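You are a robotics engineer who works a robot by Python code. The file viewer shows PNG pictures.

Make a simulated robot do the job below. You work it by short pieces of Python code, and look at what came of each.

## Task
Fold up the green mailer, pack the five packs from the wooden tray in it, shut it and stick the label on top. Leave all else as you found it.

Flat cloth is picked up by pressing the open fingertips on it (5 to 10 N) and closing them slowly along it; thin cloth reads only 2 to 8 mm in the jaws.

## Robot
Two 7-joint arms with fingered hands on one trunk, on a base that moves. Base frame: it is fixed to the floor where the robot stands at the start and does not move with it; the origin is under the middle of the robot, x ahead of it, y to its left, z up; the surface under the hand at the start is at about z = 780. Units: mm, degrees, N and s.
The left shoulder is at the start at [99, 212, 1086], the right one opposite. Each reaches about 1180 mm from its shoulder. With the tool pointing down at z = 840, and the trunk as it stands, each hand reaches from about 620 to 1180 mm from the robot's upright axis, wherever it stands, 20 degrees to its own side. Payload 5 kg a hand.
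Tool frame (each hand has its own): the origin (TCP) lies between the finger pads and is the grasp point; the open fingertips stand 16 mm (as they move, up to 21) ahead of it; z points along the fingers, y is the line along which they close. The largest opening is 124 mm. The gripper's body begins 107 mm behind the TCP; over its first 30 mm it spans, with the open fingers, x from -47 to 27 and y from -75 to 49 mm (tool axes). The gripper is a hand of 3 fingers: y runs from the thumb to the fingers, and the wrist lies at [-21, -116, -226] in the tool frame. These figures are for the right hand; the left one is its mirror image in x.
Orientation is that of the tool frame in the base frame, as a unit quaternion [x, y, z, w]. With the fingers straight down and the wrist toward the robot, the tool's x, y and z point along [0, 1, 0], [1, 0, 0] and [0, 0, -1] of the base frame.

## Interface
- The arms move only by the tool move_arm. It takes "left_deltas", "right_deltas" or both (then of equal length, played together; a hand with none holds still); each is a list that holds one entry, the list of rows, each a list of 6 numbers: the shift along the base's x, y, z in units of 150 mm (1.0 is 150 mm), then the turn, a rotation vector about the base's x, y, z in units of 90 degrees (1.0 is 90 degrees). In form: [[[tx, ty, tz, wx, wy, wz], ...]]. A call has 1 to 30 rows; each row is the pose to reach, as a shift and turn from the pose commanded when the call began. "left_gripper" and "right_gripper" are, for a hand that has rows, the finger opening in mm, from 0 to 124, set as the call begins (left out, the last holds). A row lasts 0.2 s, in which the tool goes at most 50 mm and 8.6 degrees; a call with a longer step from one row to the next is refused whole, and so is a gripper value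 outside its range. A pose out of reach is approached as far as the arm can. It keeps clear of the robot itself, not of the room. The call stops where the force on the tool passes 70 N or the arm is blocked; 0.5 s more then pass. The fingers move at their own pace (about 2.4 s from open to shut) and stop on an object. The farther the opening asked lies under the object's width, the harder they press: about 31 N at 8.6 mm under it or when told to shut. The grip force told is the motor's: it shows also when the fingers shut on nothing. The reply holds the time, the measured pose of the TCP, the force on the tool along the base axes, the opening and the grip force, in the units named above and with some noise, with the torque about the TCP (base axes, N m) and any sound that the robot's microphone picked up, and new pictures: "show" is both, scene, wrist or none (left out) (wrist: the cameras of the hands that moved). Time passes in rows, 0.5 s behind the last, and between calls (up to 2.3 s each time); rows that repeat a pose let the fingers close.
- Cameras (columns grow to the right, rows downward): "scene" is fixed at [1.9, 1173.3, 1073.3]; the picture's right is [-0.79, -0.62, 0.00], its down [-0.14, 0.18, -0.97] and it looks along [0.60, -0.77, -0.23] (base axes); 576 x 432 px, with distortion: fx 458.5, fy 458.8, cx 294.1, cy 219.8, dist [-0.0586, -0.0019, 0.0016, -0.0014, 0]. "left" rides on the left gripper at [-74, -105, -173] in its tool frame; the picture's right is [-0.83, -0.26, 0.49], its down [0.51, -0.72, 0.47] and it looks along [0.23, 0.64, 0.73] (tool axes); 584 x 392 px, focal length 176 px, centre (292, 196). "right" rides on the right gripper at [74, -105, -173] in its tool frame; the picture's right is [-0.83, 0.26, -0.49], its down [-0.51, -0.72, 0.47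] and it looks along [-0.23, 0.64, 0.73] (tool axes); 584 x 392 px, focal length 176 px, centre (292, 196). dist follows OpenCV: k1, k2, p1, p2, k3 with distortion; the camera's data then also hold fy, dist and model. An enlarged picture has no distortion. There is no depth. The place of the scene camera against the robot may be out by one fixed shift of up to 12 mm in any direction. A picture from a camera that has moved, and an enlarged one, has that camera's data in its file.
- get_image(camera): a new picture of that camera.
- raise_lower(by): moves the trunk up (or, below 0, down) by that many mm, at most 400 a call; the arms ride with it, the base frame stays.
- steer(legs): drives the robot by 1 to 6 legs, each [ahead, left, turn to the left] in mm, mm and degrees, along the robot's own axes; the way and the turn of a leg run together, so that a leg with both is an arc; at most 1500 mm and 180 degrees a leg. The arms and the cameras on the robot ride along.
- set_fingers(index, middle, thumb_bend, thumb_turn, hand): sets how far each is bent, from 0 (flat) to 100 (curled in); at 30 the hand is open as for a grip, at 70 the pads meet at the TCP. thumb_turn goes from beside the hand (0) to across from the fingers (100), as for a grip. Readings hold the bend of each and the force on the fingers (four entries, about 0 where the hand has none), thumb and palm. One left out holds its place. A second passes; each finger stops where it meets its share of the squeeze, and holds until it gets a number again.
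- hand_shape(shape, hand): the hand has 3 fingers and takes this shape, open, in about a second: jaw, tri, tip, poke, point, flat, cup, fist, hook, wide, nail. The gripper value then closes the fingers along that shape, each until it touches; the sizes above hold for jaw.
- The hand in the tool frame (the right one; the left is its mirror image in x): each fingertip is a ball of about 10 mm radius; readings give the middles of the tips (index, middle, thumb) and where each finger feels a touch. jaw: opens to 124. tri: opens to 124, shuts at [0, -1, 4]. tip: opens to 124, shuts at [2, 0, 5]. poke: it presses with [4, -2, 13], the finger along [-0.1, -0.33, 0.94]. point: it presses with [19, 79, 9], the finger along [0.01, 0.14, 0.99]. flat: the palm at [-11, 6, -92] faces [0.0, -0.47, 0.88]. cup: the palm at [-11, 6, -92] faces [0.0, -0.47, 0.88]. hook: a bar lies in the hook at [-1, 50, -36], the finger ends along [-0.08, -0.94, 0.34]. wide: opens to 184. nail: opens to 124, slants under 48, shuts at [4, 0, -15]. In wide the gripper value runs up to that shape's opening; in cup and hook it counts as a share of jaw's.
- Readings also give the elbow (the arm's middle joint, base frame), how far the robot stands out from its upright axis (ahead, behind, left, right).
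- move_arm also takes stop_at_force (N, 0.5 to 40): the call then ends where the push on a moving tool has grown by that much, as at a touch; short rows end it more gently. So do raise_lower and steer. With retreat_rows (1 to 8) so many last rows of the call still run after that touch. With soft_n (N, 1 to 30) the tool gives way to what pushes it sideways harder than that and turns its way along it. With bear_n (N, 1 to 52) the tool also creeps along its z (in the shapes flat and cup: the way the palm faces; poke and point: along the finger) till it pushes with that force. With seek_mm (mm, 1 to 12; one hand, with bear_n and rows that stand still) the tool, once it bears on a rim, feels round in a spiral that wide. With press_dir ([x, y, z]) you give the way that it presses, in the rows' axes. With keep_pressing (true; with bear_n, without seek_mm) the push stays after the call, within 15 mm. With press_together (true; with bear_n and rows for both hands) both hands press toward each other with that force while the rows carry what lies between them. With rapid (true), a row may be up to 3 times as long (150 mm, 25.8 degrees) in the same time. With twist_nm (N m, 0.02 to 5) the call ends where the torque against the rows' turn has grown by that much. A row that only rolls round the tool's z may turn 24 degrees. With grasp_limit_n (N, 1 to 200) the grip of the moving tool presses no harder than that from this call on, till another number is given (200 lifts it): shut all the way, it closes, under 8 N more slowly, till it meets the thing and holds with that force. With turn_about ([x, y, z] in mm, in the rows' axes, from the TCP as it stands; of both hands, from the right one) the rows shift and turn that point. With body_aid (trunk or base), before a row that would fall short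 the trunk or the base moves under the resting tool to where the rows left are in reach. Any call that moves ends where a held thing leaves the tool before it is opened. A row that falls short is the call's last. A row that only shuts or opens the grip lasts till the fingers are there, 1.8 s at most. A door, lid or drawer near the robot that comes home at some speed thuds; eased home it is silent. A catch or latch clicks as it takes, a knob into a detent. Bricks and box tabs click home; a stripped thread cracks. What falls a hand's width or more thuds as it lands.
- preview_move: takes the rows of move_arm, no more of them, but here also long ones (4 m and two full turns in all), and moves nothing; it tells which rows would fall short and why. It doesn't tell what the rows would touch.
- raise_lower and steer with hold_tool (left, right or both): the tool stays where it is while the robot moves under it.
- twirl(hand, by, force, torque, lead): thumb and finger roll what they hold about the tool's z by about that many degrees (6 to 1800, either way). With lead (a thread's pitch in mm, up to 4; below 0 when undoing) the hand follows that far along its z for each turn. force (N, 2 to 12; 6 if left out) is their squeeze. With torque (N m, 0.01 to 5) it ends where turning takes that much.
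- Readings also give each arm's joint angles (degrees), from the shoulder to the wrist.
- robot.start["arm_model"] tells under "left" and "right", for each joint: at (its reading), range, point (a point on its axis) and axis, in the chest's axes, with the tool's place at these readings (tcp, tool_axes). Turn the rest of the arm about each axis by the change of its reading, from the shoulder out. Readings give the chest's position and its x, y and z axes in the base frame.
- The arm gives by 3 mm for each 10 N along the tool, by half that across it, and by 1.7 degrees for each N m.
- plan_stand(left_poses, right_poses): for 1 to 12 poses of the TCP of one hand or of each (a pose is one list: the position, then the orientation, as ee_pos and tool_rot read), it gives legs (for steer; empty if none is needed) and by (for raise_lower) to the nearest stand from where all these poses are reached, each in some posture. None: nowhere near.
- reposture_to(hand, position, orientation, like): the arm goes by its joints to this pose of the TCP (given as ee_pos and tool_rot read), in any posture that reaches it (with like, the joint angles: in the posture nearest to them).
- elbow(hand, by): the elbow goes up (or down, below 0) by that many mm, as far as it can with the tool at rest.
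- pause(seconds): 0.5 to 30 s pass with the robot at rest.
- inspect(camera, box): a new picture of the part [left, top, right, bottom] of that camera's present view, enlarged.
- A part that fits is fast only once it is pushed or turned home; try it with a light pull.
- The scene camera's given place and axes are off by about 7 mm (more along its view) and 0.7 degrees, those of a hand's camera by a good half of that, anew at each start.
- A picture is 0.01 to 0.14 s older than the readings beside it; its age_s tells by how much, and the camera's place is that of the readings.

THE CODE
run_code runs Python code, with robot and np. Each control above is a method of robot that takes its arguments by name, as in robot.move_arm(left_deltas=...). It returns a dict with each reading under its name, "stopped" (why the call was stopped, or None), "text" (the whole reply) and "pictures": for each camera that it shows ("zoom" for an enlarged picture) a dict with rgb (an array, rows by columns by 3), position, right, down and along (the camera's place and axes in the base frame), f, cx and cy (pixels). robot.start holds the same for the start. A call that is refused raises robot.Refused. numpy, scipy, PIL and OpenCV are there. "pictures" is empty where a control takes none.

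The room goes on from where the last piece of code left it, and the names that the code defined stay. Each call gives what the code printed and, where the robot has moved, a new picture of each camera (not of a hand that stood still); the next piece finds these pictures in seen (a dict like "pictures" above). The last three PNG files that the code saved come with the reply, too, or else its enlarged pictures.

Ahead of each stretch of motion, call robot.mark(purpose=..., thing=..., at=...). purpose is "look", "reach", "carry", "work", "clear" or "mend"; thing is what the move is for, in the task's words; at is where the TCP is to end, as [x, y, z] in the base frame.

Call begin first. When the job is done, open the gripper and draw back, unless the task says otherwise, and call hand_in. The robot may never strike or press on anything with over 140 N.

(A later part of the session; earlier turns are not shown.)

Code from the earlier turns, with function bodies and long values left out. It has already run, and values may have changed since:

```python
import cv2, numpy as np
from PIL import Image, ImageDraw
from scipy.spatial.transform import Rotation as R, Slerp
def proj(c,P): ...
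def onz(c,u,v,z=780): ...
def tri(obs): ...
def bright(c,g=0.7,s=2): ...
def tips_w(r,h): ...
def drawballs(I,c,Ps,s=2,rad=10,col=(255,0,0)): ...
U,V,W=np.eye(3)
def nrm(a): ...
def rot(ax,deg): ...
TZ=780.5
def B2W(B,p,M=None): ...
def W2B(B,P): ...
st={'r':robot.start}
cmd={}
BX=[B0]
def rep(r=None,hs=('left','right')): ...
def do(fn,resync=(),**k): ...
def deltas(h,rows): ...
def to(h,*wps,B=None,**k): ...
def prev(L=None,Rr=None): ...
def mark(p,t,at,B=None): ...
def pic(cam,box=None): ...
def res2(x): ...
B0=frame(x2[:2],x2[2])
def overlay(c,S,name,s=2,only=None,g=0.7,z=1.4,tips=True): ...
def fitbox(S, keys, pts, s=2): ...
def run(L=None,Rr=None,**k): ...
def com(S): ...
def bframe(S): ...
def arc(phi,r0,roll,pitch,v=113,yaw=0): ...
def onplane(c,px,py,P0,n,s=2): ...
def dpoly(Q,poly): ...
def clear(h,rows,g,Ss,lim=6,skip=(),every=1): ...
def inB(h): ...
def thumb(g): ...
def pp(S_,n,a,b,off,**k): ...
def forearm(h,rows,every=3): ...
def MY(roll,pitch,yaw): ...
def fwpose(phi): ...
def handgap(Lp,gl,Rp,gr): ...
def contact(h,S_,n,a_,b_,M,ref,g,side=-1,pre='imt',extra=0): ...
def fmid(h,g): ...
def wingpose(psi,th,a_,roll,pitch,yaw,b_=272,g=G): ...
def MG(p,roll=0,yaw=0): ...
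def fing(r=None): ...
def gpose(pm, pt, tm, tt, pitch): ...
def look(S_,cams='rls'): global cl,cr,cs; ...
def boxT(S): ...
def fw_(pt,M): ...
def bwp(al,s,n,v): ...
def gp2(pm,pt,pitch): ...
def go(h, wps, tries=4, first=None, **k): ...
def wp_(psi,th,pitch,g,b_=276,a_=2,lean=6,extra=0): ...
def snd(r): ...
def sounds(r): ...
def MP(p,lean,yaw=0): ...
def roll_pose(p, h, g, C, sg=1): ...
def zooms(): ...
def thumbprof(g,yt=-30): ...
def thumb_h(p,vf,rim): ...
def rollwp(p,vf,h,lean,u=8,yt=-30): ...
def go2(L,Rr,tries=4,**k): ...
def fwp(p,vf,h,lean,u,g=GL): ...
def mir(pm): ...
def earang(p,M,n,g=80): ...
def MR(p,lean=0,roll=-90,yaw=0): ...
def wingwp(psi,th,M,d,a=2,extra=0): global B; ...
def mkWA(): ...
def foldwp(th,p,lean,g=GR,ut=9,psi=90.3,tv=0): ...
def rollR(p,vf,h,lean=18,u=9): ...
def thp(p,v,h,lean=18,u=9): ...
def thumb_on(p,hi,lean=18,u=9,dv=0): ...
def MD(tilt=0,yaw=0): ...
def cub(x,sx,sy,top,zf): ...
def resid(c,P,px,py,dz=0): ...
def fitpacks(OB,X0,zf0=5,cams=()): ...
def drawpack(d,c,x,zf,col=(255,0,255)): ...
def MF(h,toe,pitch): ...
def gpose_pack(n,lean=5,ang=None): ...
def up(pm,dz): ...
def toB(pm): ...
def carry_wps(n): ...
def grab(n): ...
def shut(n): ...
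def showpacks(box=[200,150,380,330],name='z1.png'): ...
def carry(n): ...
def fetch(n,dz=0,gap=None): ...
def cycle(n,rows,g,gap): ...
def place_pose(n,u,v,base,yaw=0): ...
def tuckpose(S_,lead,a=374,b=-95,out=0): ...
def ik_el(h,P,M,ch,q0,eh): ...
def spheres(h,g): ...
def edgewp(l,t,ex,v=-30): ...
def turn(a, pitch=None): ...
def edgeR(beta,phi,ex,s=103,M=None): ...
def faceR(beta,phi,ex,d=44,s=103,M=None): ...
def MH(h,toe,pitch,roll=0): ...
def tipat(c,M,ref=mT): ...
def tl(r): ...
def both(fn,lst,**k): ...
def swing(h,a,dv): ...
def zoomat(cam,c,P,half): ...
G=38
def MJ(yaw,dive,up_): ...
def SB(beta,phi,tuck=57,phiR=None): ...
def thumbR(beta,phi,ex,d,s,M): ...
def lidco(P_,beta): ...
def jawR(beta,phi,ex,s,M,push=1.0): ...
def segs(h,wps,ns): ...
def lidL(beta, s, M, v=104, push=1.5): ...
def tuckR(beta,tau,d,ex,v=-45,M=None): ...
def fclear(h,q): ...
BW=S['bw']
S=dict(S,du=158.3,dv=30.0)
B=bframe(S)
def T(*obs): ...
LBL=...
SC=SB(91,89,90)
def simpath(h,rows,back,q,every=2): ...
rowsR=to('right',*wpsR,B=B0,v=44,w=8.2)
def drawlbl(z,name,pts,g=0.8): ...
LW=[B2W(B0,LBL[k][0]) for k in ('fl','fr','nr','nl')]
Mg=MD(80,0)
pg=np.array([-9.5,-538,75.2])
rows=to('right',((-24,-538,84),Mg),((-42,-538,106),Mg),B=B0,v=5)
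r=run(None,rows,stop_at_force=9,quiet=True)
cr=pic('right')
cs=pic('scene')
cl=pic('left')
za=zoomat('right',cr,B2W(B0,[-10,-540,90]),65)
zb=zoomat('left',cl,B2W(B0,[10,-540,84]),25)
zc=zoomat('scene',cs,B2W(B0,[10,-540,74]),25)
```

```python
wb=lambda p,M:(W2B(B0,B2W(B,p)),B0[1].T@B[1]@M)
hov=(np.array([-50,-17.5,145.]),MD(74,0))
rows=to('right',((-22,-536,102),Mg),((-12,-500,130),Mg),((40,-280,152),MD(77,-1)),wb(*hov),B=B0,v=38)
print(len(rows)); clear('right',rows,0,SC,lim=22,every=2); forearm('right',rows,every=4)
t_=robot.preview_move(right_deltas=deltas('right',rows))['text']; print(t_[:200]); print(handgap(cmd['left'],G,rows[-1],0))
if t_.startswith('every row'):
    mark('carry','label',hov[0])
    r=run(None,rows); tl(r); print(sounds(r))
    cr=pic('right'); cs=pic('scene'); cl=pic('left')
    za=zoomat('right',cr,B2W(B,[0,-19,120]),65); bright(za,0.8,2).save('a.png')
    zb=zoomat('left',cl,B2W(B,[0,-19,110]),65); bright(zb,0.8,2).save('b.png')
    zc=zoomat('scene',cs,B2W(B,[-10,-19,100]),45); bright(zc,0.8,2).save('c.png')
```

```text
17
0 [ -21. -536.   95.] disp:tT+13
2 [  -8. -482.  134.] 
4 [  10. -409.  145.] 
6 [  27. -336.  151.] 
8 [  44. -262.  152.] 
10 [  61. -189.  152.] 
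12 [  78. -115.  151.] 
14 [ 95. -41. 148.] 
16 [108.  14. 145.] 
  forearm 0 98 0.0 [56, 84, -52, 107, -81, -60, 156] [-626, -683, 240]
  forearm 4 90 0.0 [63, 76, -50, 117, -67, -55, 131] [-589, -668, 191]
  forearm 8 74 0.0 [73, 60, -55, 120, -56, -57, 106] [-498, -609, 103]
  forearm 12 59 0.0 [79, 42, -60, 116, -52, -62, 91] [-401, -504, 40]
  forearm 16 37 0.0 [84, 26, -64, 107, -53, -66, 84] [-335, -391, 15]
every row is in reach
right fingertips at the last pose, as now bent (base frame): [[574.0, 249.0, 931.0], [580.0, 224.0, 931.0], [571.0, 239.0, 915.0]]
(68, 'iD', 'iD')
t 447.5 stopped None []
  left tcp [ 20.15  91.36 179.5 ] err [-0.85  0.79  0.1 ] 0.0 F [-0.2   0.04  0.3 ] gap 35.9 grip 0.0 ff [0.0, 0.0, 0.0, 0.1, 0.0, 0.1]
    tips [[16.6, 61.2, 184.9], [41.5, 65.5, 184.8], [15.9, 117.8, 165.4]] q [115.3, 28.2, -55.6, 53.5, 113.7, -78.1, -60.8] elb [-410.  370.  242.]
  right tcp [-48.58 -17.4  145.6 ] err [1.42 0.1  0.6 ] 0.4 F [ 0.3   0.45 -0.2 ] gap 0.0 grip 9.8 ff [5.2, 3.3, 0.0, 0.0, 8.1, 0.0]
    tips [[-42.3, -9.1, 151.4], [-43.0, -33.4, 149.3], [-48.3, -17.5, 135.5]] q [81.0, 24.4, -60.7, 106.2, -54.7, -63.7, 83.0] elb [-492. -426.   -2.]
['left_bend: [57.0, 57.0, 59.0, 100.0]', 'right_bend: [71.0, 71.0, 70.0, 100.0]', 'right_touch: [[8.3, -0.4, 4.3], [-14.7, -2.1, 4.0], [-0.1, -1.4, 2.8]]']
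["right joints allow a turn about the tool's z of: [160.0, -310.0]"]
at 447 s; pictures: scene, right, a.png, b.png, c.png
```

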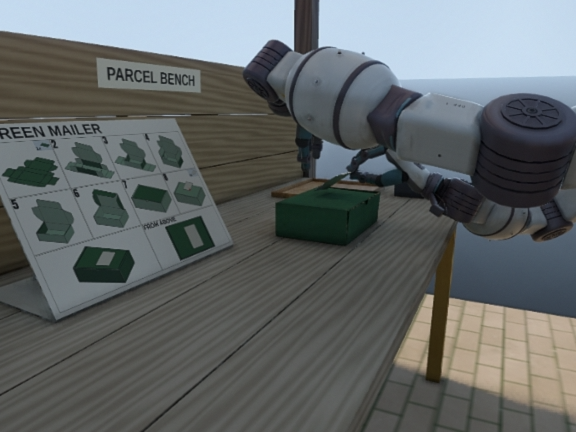

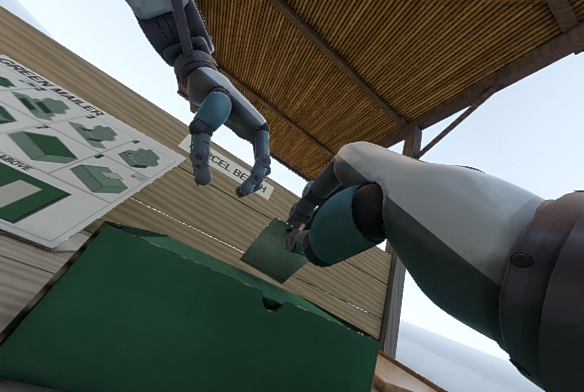

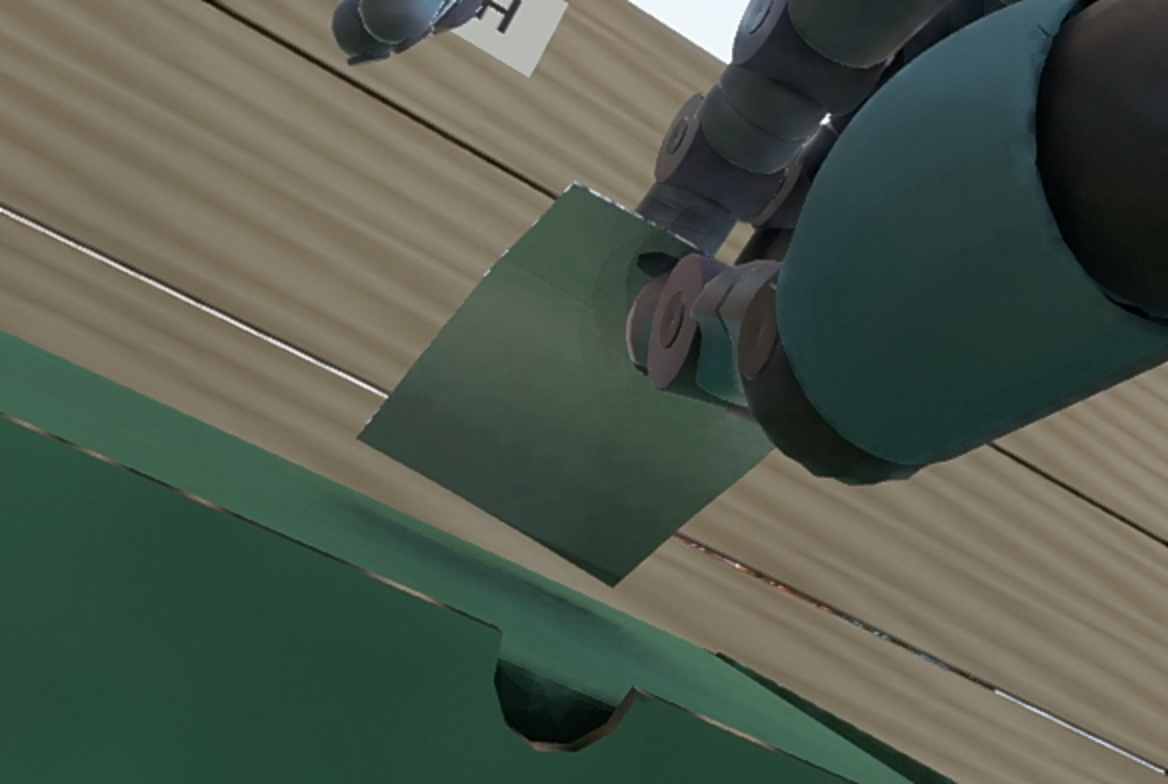

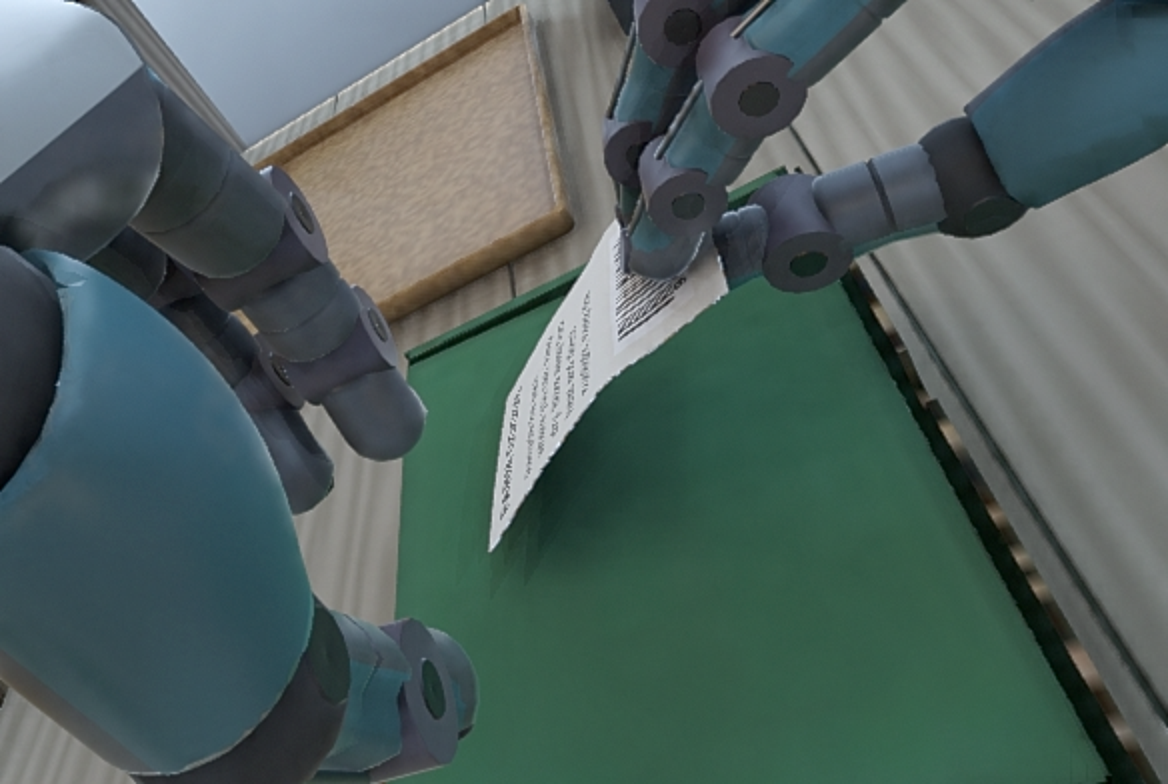

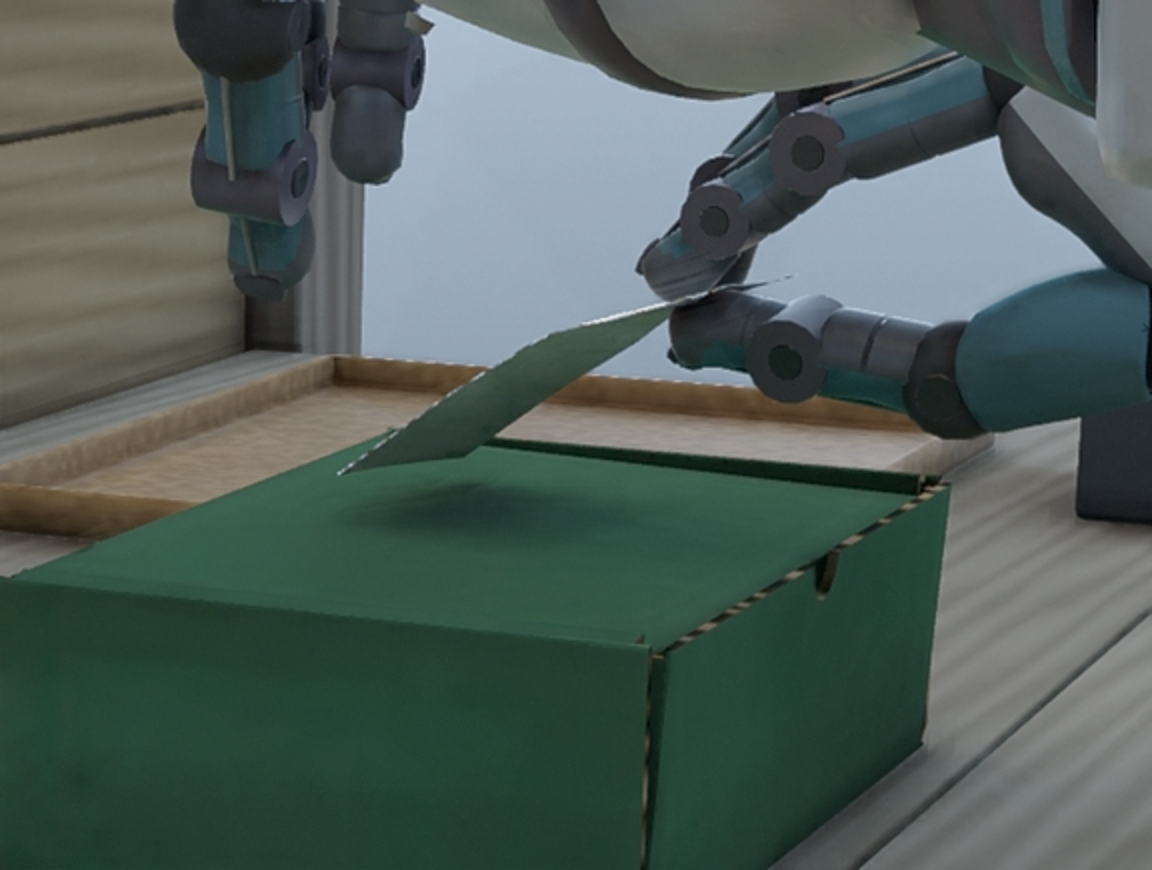

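```python
zl=pic('left',[230,150,470,340]); zs=pic('scene',[260,170,400,260]); bright(zl,0.6,2).save('a.png'); bright(zs,0.6,2).save('b.png')
def TB(*obs):
    P,e=tri([(c,x/2-.5,y/2-.5) for c,x,y in obs]);return W2B(B,P).round(1),np.round(e,1)
print('fl',TB((za,358,437),(zb,490,552),(zc,339,475)))
print('fr',TB((za,613,587),(zb,507,398),(zc,466,457)))
print('nl',TB((za,574,183),(zb,727,293)))
print('hinge1 left',TB((za,484,277),(zb,617,376)))
print('rear right top',TB((za,717,652),(zb,408,353),(zc,390,430)))
print('front right top',TB((zb,800,170),(zc,948,485)))
print('notch R',TB((za,634,688),(zc,843,546)), 'notch L',TB((za,501,628),(zc,815,563)))
```

```text
fl (array([44.5, 14.7, 93.1]), array([1.6, 2.1, 0.8]))
fr (array([ 40. , -61.2,  87. ]), array([2. , 2.2, 1.1]))
nl (array([-52.8,  16.4, 148. ]), array([1.4, 1.4]))
hinge1 left (array([-17.2,  14.9, 133.3]), array([4.2, 4.2]))
rear right top (array([  90.4, -123.8,   81.9]), array([2.8, 3.5, 1.2]))
front right top (array([ -81.1, -133.2,   78.3]), array([0.5, 0.5]))
notch R (array([-87.6, -13.5,  79.8]), array([1.3, 1.3])) notch L (array([-87. ,   7.5,  79.4]), array([0.7, 0.7]))
at 447 s; pictures: a.png, b.png
```

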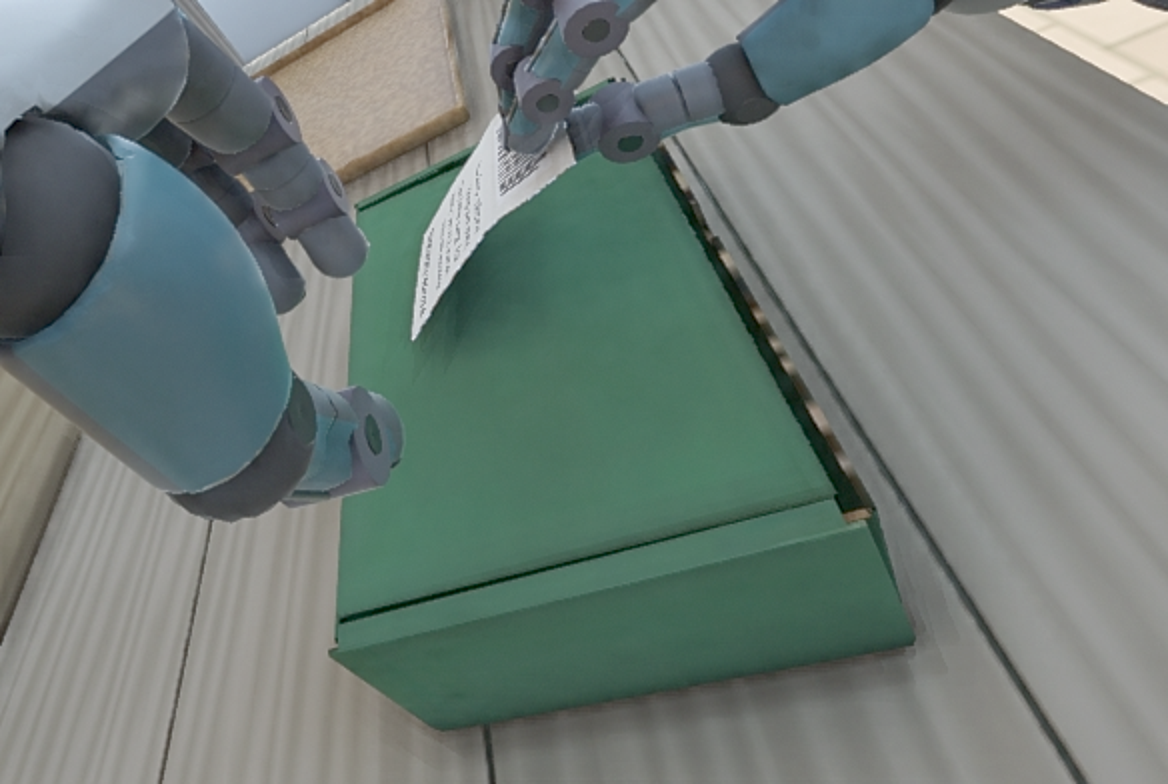

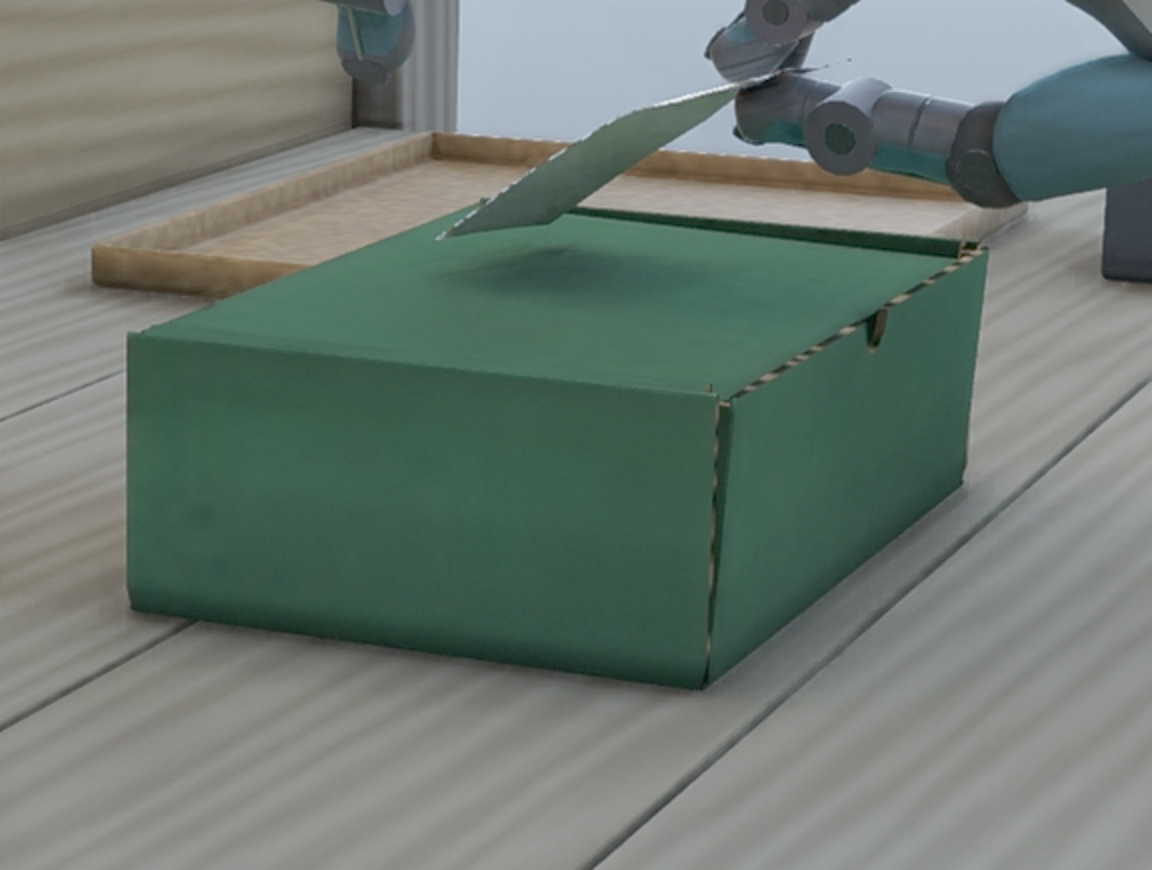

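```python
pts=[(zl,'oL',-85.4,206.5,866,522),(zl,'base',-83.7,127.8,913,641),(zl,'oL',85.4,206.5,331,652),(zl,'base',85.4,127.8,440,728),(zl,'lid',327,117.4,834,496),(zb,'oR',-85.4,-206.5,785,169),(zb,'oR',85.4,-206.5,407,353),
(zs,'oL',85.4,206.5,129,335),(zs,'oL',-85.4,206.5,715,395),(zs,'base',85.4,127.8,131,606),(zs,'base',-83.7,127.8,705,686),(zs,'base',-83.7,-127.8,963,484),(zs,'fw',-162,-125.5,987,251),(zs,'fw',-162,125.5,731,402),(za,'fw',-162,10.5,501,628),(za,'fw',-162,-10.5,634,688),(cr,'fw',-162,125.5,206,445),(cr,'fw',-162,-125.5,757,682)]
S3=fitbox(SC,['du','dv','yaw','lid','fw'],pts); print(S['du'],S['dv'],S['yaw'],BW)
overlay(zl,S3,'a.png',only=['lid','oL','oR','fw']); overlay(cr,S3,'b.png',only=['lid','oL','oR','fw'])
```

```text
{'du': np.float64(161.7), 'dv': np.float64(27.7), 'yaw': np.float64(-0.1), 'lid': np.float64(92.5), 'fw': np.float64(85.8)} res mm [ 1.5  2.6  1.5  3.5  1.   1.9  1.7  3.  -4.3  2.   2.6  1.2  0.9  3.   0.6 -0.7  0.9  0.1 -0.1  0.1 -1.2  0.2 -0.7 -0.6  0.9 -1.4  1.3 -1.1  1.9
 -0.4  1.4 -1.1  8.1  1.6  3.6  0.2]
158.3 30.0 -1.6 87.6
at 447 s; pictures: a.png, b.png
```

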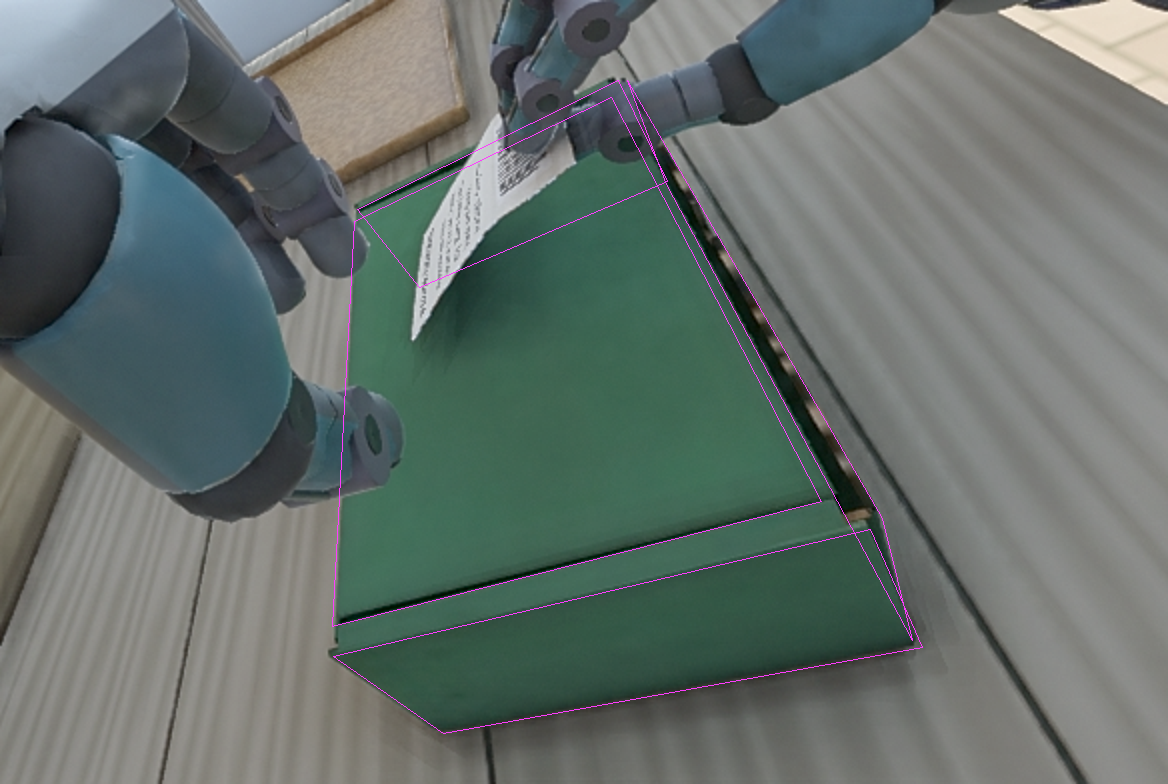

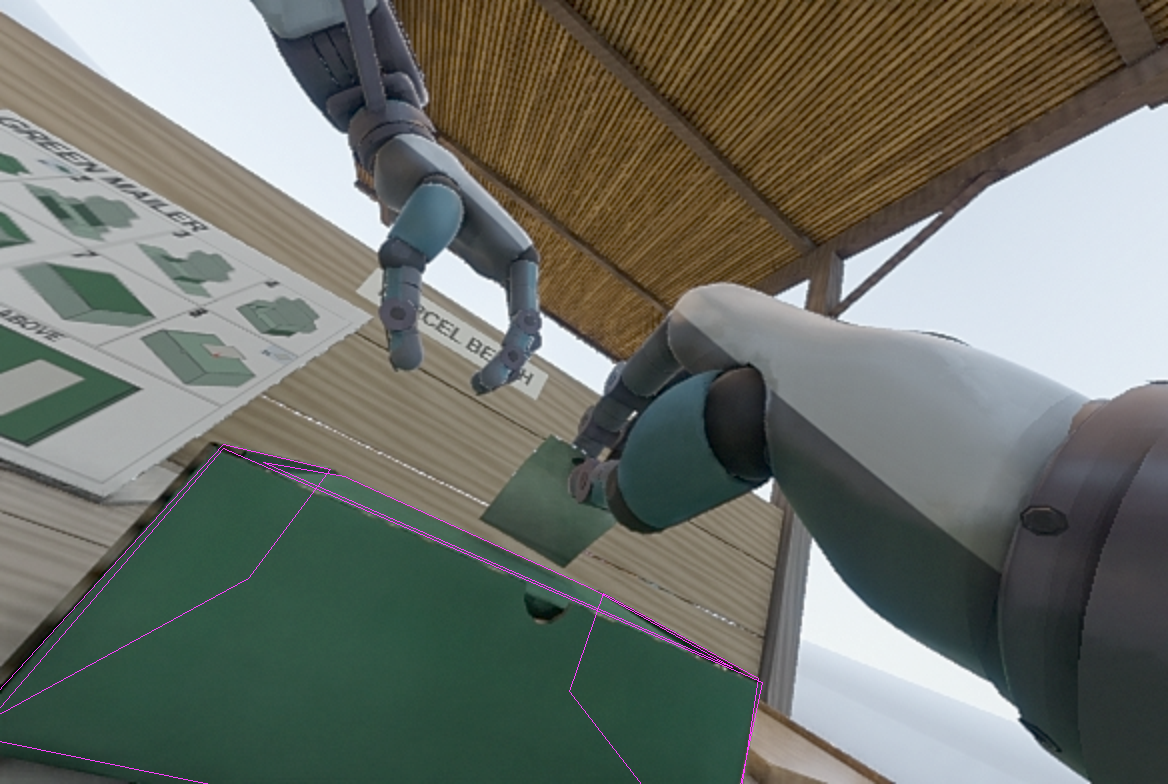

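```python
Bo=B
fl,fr,nl=[B2W(Bo,x) for x in ([44.5,14.7,93.1],[40,-61.2,87.],[-52.8,16.4,148.])]
S=dict(S,du=161.3,dv=27.8,yaw=-0.4); B=bframe(S); BX[0]=B; SC=SB(91,89,90)
fl,fr,nl=[W2B(B,x) for x in (fl,fr,nl)]; pc,Mc=inB('right'); pm=W2B(B,st['r']['right_ee_pos'])
print(fl.round(1),fr.round(1),nl.round(1),pc.round(1),pm.round(1))
e=nrm(fl-fr); ax=np.cross(e,V); Q=rot(nrm(ax),np.degrees(np.arcsin(np.linalg.norm(ax)))); print(np.degrees(R.from_matrix(Q).as_rotvec()).round(1))
far=pm+Q@((fl+fr)/2-pm); print('far after',far.round(1),'nl',(pm+Q@(nl-pm)).round(1))
dvv=-19.3-far[1]; M1=Q@Mc
td=pc+np.array([57-far[0],dvv,81.5-far[2]]); print('touch-down TCP',td.round(1))
wR=[(pc+[0.6*(td-pc)[0],dvv,-1],M1),(td,M1),((-35.5,td[1],123),rot(V,6)@M1),((-39,td[1],110.5),rot(V,12)@M1)]
rR=segs('right',wR,[2,2,2,2])
clear('right',rR,0,SC,lim=16); forearm('right',rR,every=2)
MP_=MD(0,-90); GL=24
nmL,PL,_=spheres('left',GL); print({n:(MP_@p).round() for n,p in zip(nmL,PL) if n in('iT','mT','tT')})
hv=np.array([35,-19.3,122.])
rL=to('left',((30,30,168),MD(8,-86)),(hv,MP_),n=len(rR))
print([handgap(a,GL,b,0) for a,b in zip(rL,rR)]); forearm('left',rL,every=4); prev(rL+[B2W(B,hv-[0,0,32],MP_)],rR)
```

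```text
[41.8 15.9 93.1] [ 35.7 -59.8  87. ] [-55.5  19.7 148. ] [-53.4 -14.3 145. ] [-51.9 -14.2 145.6]
[-4.6  0.   4.6]
far after [ 39.2 -19.1  90.6] nl [-58.2  19.4 145.3]
touch-down TCP [-35.6 -14.5 135.9]
0 [113.  14. 144.] 
1 [118.  14. 144.] 
2 [122.  14. 140.] 
3 [126.  14. 136.] fw:tM+13o
4 [126.  14. 129.] fw:tMI3+11o lid:tMI6+15o tuck:tMI6+16i
5 [126.  14. 123.] fw:tMI3+8o lid:tI+10o tuck:tMI6+11i
6 [124.  14. 117.] fw:tMI3+5o lid:tI+5o tuck:tMI6+7i
7 [122.  14. 110.] fw:tMI6+2i lid:tI+1o tuck:tMI6+3o
  forearm 0 34 0.0 [82, 26, -61, 106, -53, -61, 82] [-343, -393, 7]
  forearm 2 29 0.0 [83, 28, -62, 105, -53, -57, 83] [-342, -403, 15]
  forearm 4 29 0.0 [83, 27, -62, 105, -49, -57, 81] [-340, -403, 17]
  forearm 6 38 0.0 [84, 28, -62, 107, -40, -59, 77] [-337, -406, 23]
  forearm 7 41 0.0 [85, 28, -62, 107, -36, -60, 75] [-335, -407, 26]
{'iT': array([ -8., -22.,  -5.]), 'mT': array([ 16., -21.,  -5.]), 'tT': array([-0., 22., -4.])}
[(60, 'iD', 'iD'), (46, 'iD', 'iD'), (38, 'iD', 'iD'), (34, 'iD', 'iD'), (28, 'iD', 'mD'), (26, 'iD', 'mD'), (31, 'iD', 'mD'), (34, 'iD', 'mD')]
  forearm 0 186 0.0 [116, 27, -57, 52, 113, -79, -61] [-234, 403, 247]
  forearm 4 178 0.0 [122, 16, -64, 42, 106, -84, -63] [-203, 315, 284]
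  forearm 7 185 0.0 [122, 11, -67, 37, 103, -84, -65] [-196, 269, 285]
every row is in reach
left fingertips at the last pose, as now bent (base frame): [[654.0, 223.0, 866.0], [678.0, 228.0, 866.0], [649.0, 282.0, 867.0]]
right fingertips at the last pose, as now bent (base frame): [[589.0, 252.0, 895.0], [596.0, 229.0, 894.0], [583.0, 240.0, 881.0]]
at 447 s; pictures: scene
```

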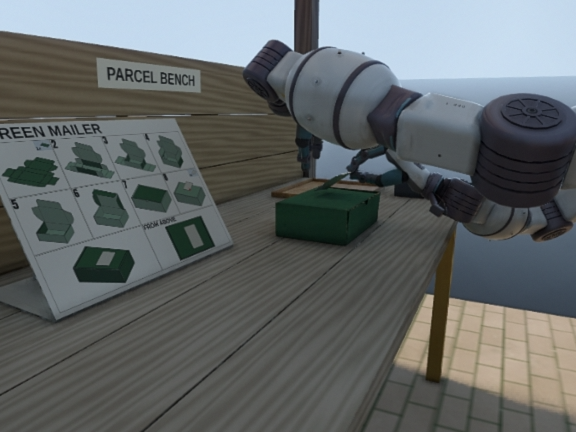

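```python
wR=[(pc+[0.6*(td-pc)[0],dvv,-1],M1),(td,M1),((-35.8,td[1],124),rot(V,7)@M1),((-39,td[1],112),rot(V,14)@M1)]
rR=segs('right',wR,[2,2,2,2])
mark('carry','label',wR[-1][0])
r=go2(rL,rR,lg=GL); tl(r); print(sounds(r))
cr=pic('right'); cs=pic('scene'); cl=pic('left')
LW=[B2W(B,x) for x in ([57,18.7,80.7],[57,-57.3,80.7],[-57,-57.3,79],[-57,18.7,79])]
za=zoomat('right',cr,B2W(B,[0,-19,95]),65); drawlbl(za,'a.png',LW)
zb=zoomat('left',cl,B2W(B,[0,-19,90]),75); drawlbl(zb,'b.png',LW)
zc=zoomat('scene',cs,B2W(B,[-10,-19,95]),40); drawlbl(zc,'c.png',LW)
```

```text
t 449.6 stopped None []
  left tcp [ 34.37 -17.87 123.  ] err [-0.63  1.43  1.  ] 0.1 F [-0.03  0.31  0.  ] gap 23.1 grip 0.1 ff [0.1, 0.0, 0.0, 0.1, 0.1, 0.0]
    tips [[25.6, -39.7, 118.1], [51.1, -40.2, 118.0], [33.5, 4.5, 118.8]] q [122.0, 10.7, -66.3, 37.0, 102.7, -84.6, -65.5] elb [-360.  240.  282.]
  right tcp [-38.21 -14.31 113.  ] err [0.79 0.15 1.  ] 0.3 F [ 0.18 -0.56  0.8 ] gap 0.0 grip 9.8 ff [4.8, 3.1, 0.0, 0.0, 8.3, 0.0]
    tips [[-31.3, -5.3, 116.5], [-31.1, -29.6, 115.8], [-40.4, -15.2, 103.2]] q [85.3, 27.7, -61.7, 107.5, -32.7, -61.1, 73.0] elb [-488. -438.   34.]
['left_bend: [62.0, 62.0, 62.0, 100.0]', 'right_bend: [71.0, 71.0, 70.0, 100.0]', 'right_touch: [[8.2, 0.4, 3.8], [-14.3, -2.3, 4.4], [-1.0, -0.7, 3.1]]']
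["left joints allow a turn about the tool's z of: [10.0, -180.0]", "right joints allow a turn about the tool's z of: [170.0, -110.0]"]
at 450 s; pictures: scene, right, left, a.png, b.png, c.png
```

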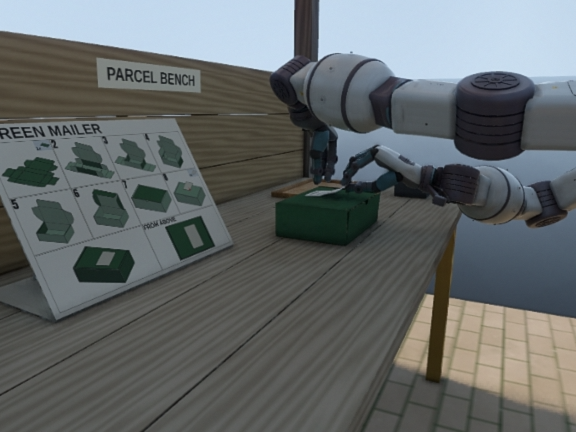

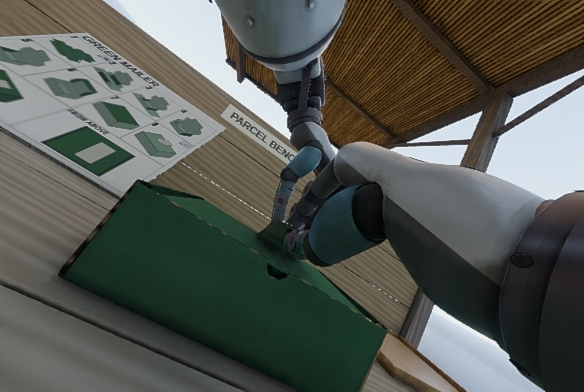

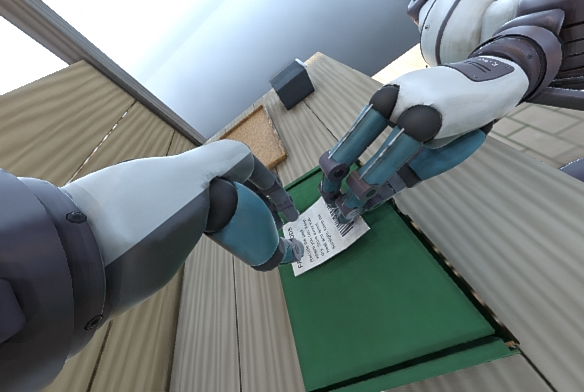

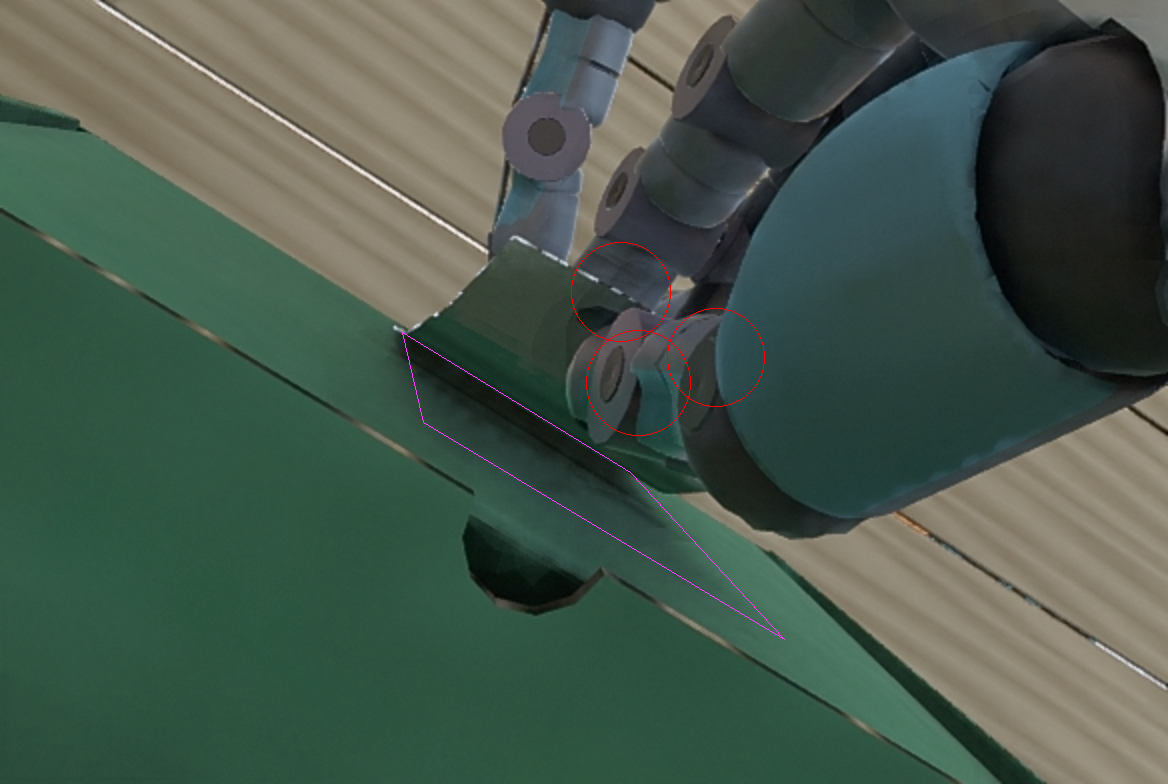

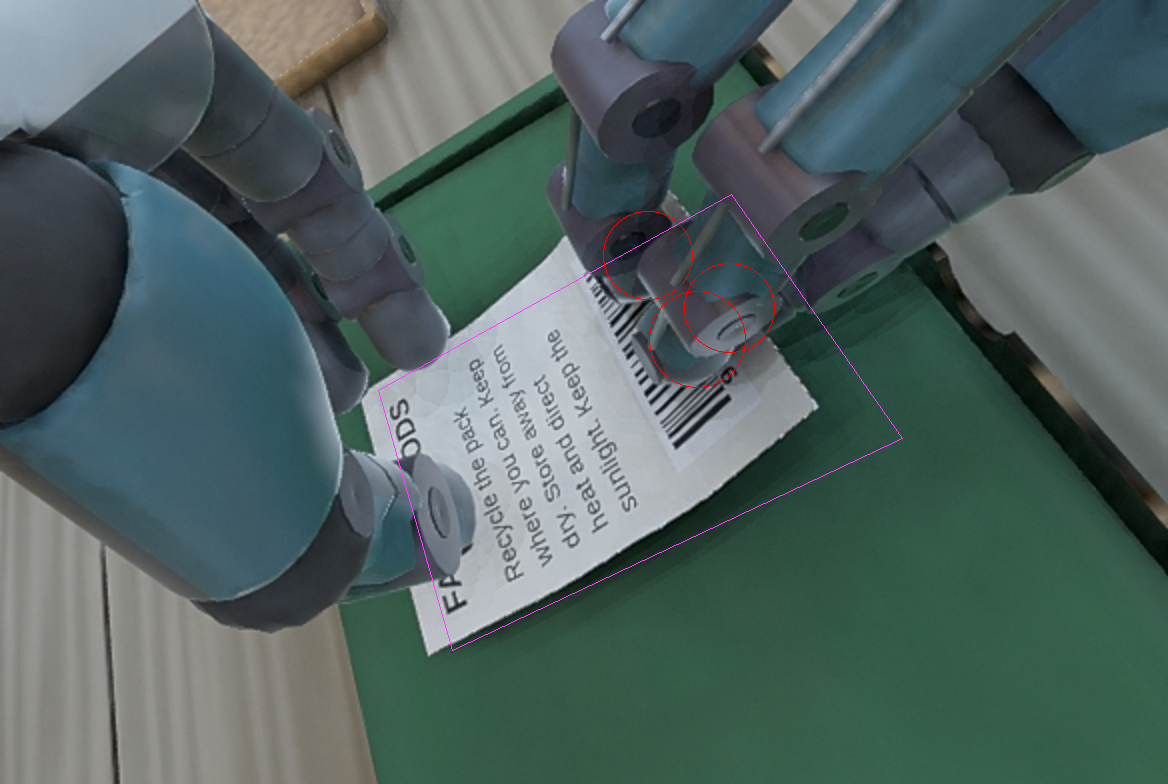

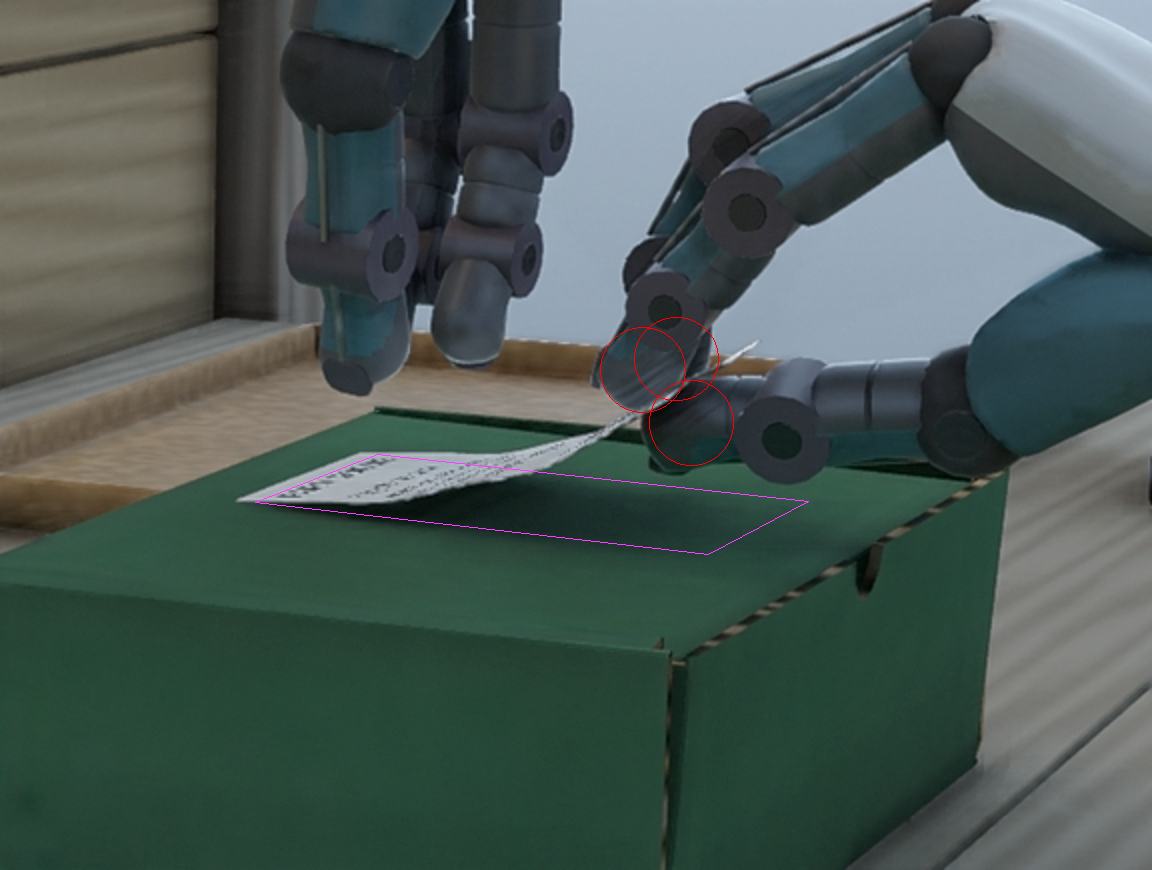

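```python
def OZ(c,x,y,h): return W2B(B,onz(c,x/2-.5,y/2-.5,TZ+h)).round(1)
print('label far L',OZ(zb,429,655,81),'far R',OZ(zb,364,397,81))
print('lid rear edge',OZ(zb,376,780,81),OZ(zb,342,610,81))
print('right wall inner edge',OZ(zb,385,205,81.5),OZ(zb,555,88,81.5))
print('left wall',OZ(cl,1036,698,81.5),OZ(cl,700,778,81.5))
```

```text
label far L [63.2 17.4 81. ] far R [ 61.9 -57.5  81. ]
lid rear edge [84.8 37.9 81. ] [84.1 -2.5 81. ]
right wall inner edge [  35.9 -119.4   81.5] [ -31.  -123.7   81.5]
left wall [-85.1 125.2  81.5] [ 40.8 122.1  81.5]
at 450 s; pictures: none, as the robot has not moved
```

```python
pc,Mc=inB('right')
rR=segs('right',[(pc+[-5.5,0,-1],Mc)],[2]); rL=segs('left',[((34,-20.5,103),MP_),((34,-20.5,90),MP_)],[3,3])
mark('work','label',[34,-20.5,90])
r=go2(rL,rR); tl(r); print(sounds(r))
cr=pic('right'); cs=pic('scene'); cl=pic('left')
zb=zoomat('left',cl,B2W(B,[0,-19,90]),85); drawlbl(zb,'b.png',LW)
zc=zoomat('scene',cs,B2W(B,[-10,-19,95]),40); drawlbl(zc,'c.png',LW)
```

```text
t 451.0 stopped None []
  left tcp [ 31.55 -20.29  95.5 ] err [-2.45  0.21  5.5 ] 0.2 F [0.26 0.66 8.4 ] gap 23.3 grip 0.2 ff [0.0, 0.9, 0.0, 0.1, 7.7, 0.0]
    tips [[22.8, -42.2, 90.5], [48.3, -42.6, 90.5], [30.7, 2.1, 91.3]] q [119.9, 10.9, -66.0, 37.9, 101.6, -83.2, -65.9] elb [-360.  242.  268.]
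  right tcp [-44.23 -14.56 110.5 ] err [ 0.27 -0.09 -0.5 ] 0.2 F [ 0.61 -0.04 -0.8 ] gap 0.0 grip 9.9 ff [4.7, 3.3, 0.0, 0.0, 8.1, 0.1]
    tips [[-37.3, -5.5, 114.1], [-37.0, -29.8, 113.3], [-46.4, -15.4, 100.7]] q [84.8, 27.8, -61.7, 108.1, -33.0, -61.4, 73.0] elb [-492. -439.   27.]
['left_bend: [62.0, 62.0, 62.0, 100.0]', 'left_touch: [-, [16.7, 18.3, 16.0], [-5.1, -26.6, 15.9]]', 'right_bend: [71.0, 71.0, 70.0, 100.0]', 'right_touch: [[8.5, 0.3, 3.8], [-14.6, -1.4, 3.9], [-0.7, -1.0, 2.8]]']
["left joints allow a turn about the tool's z of: [10.0, -180.0]", "right joints allow a turn about the tool's z of: [170.0, -110.0]"]
at 451 s; pictures: scene, right, left, b.png, c.png
```

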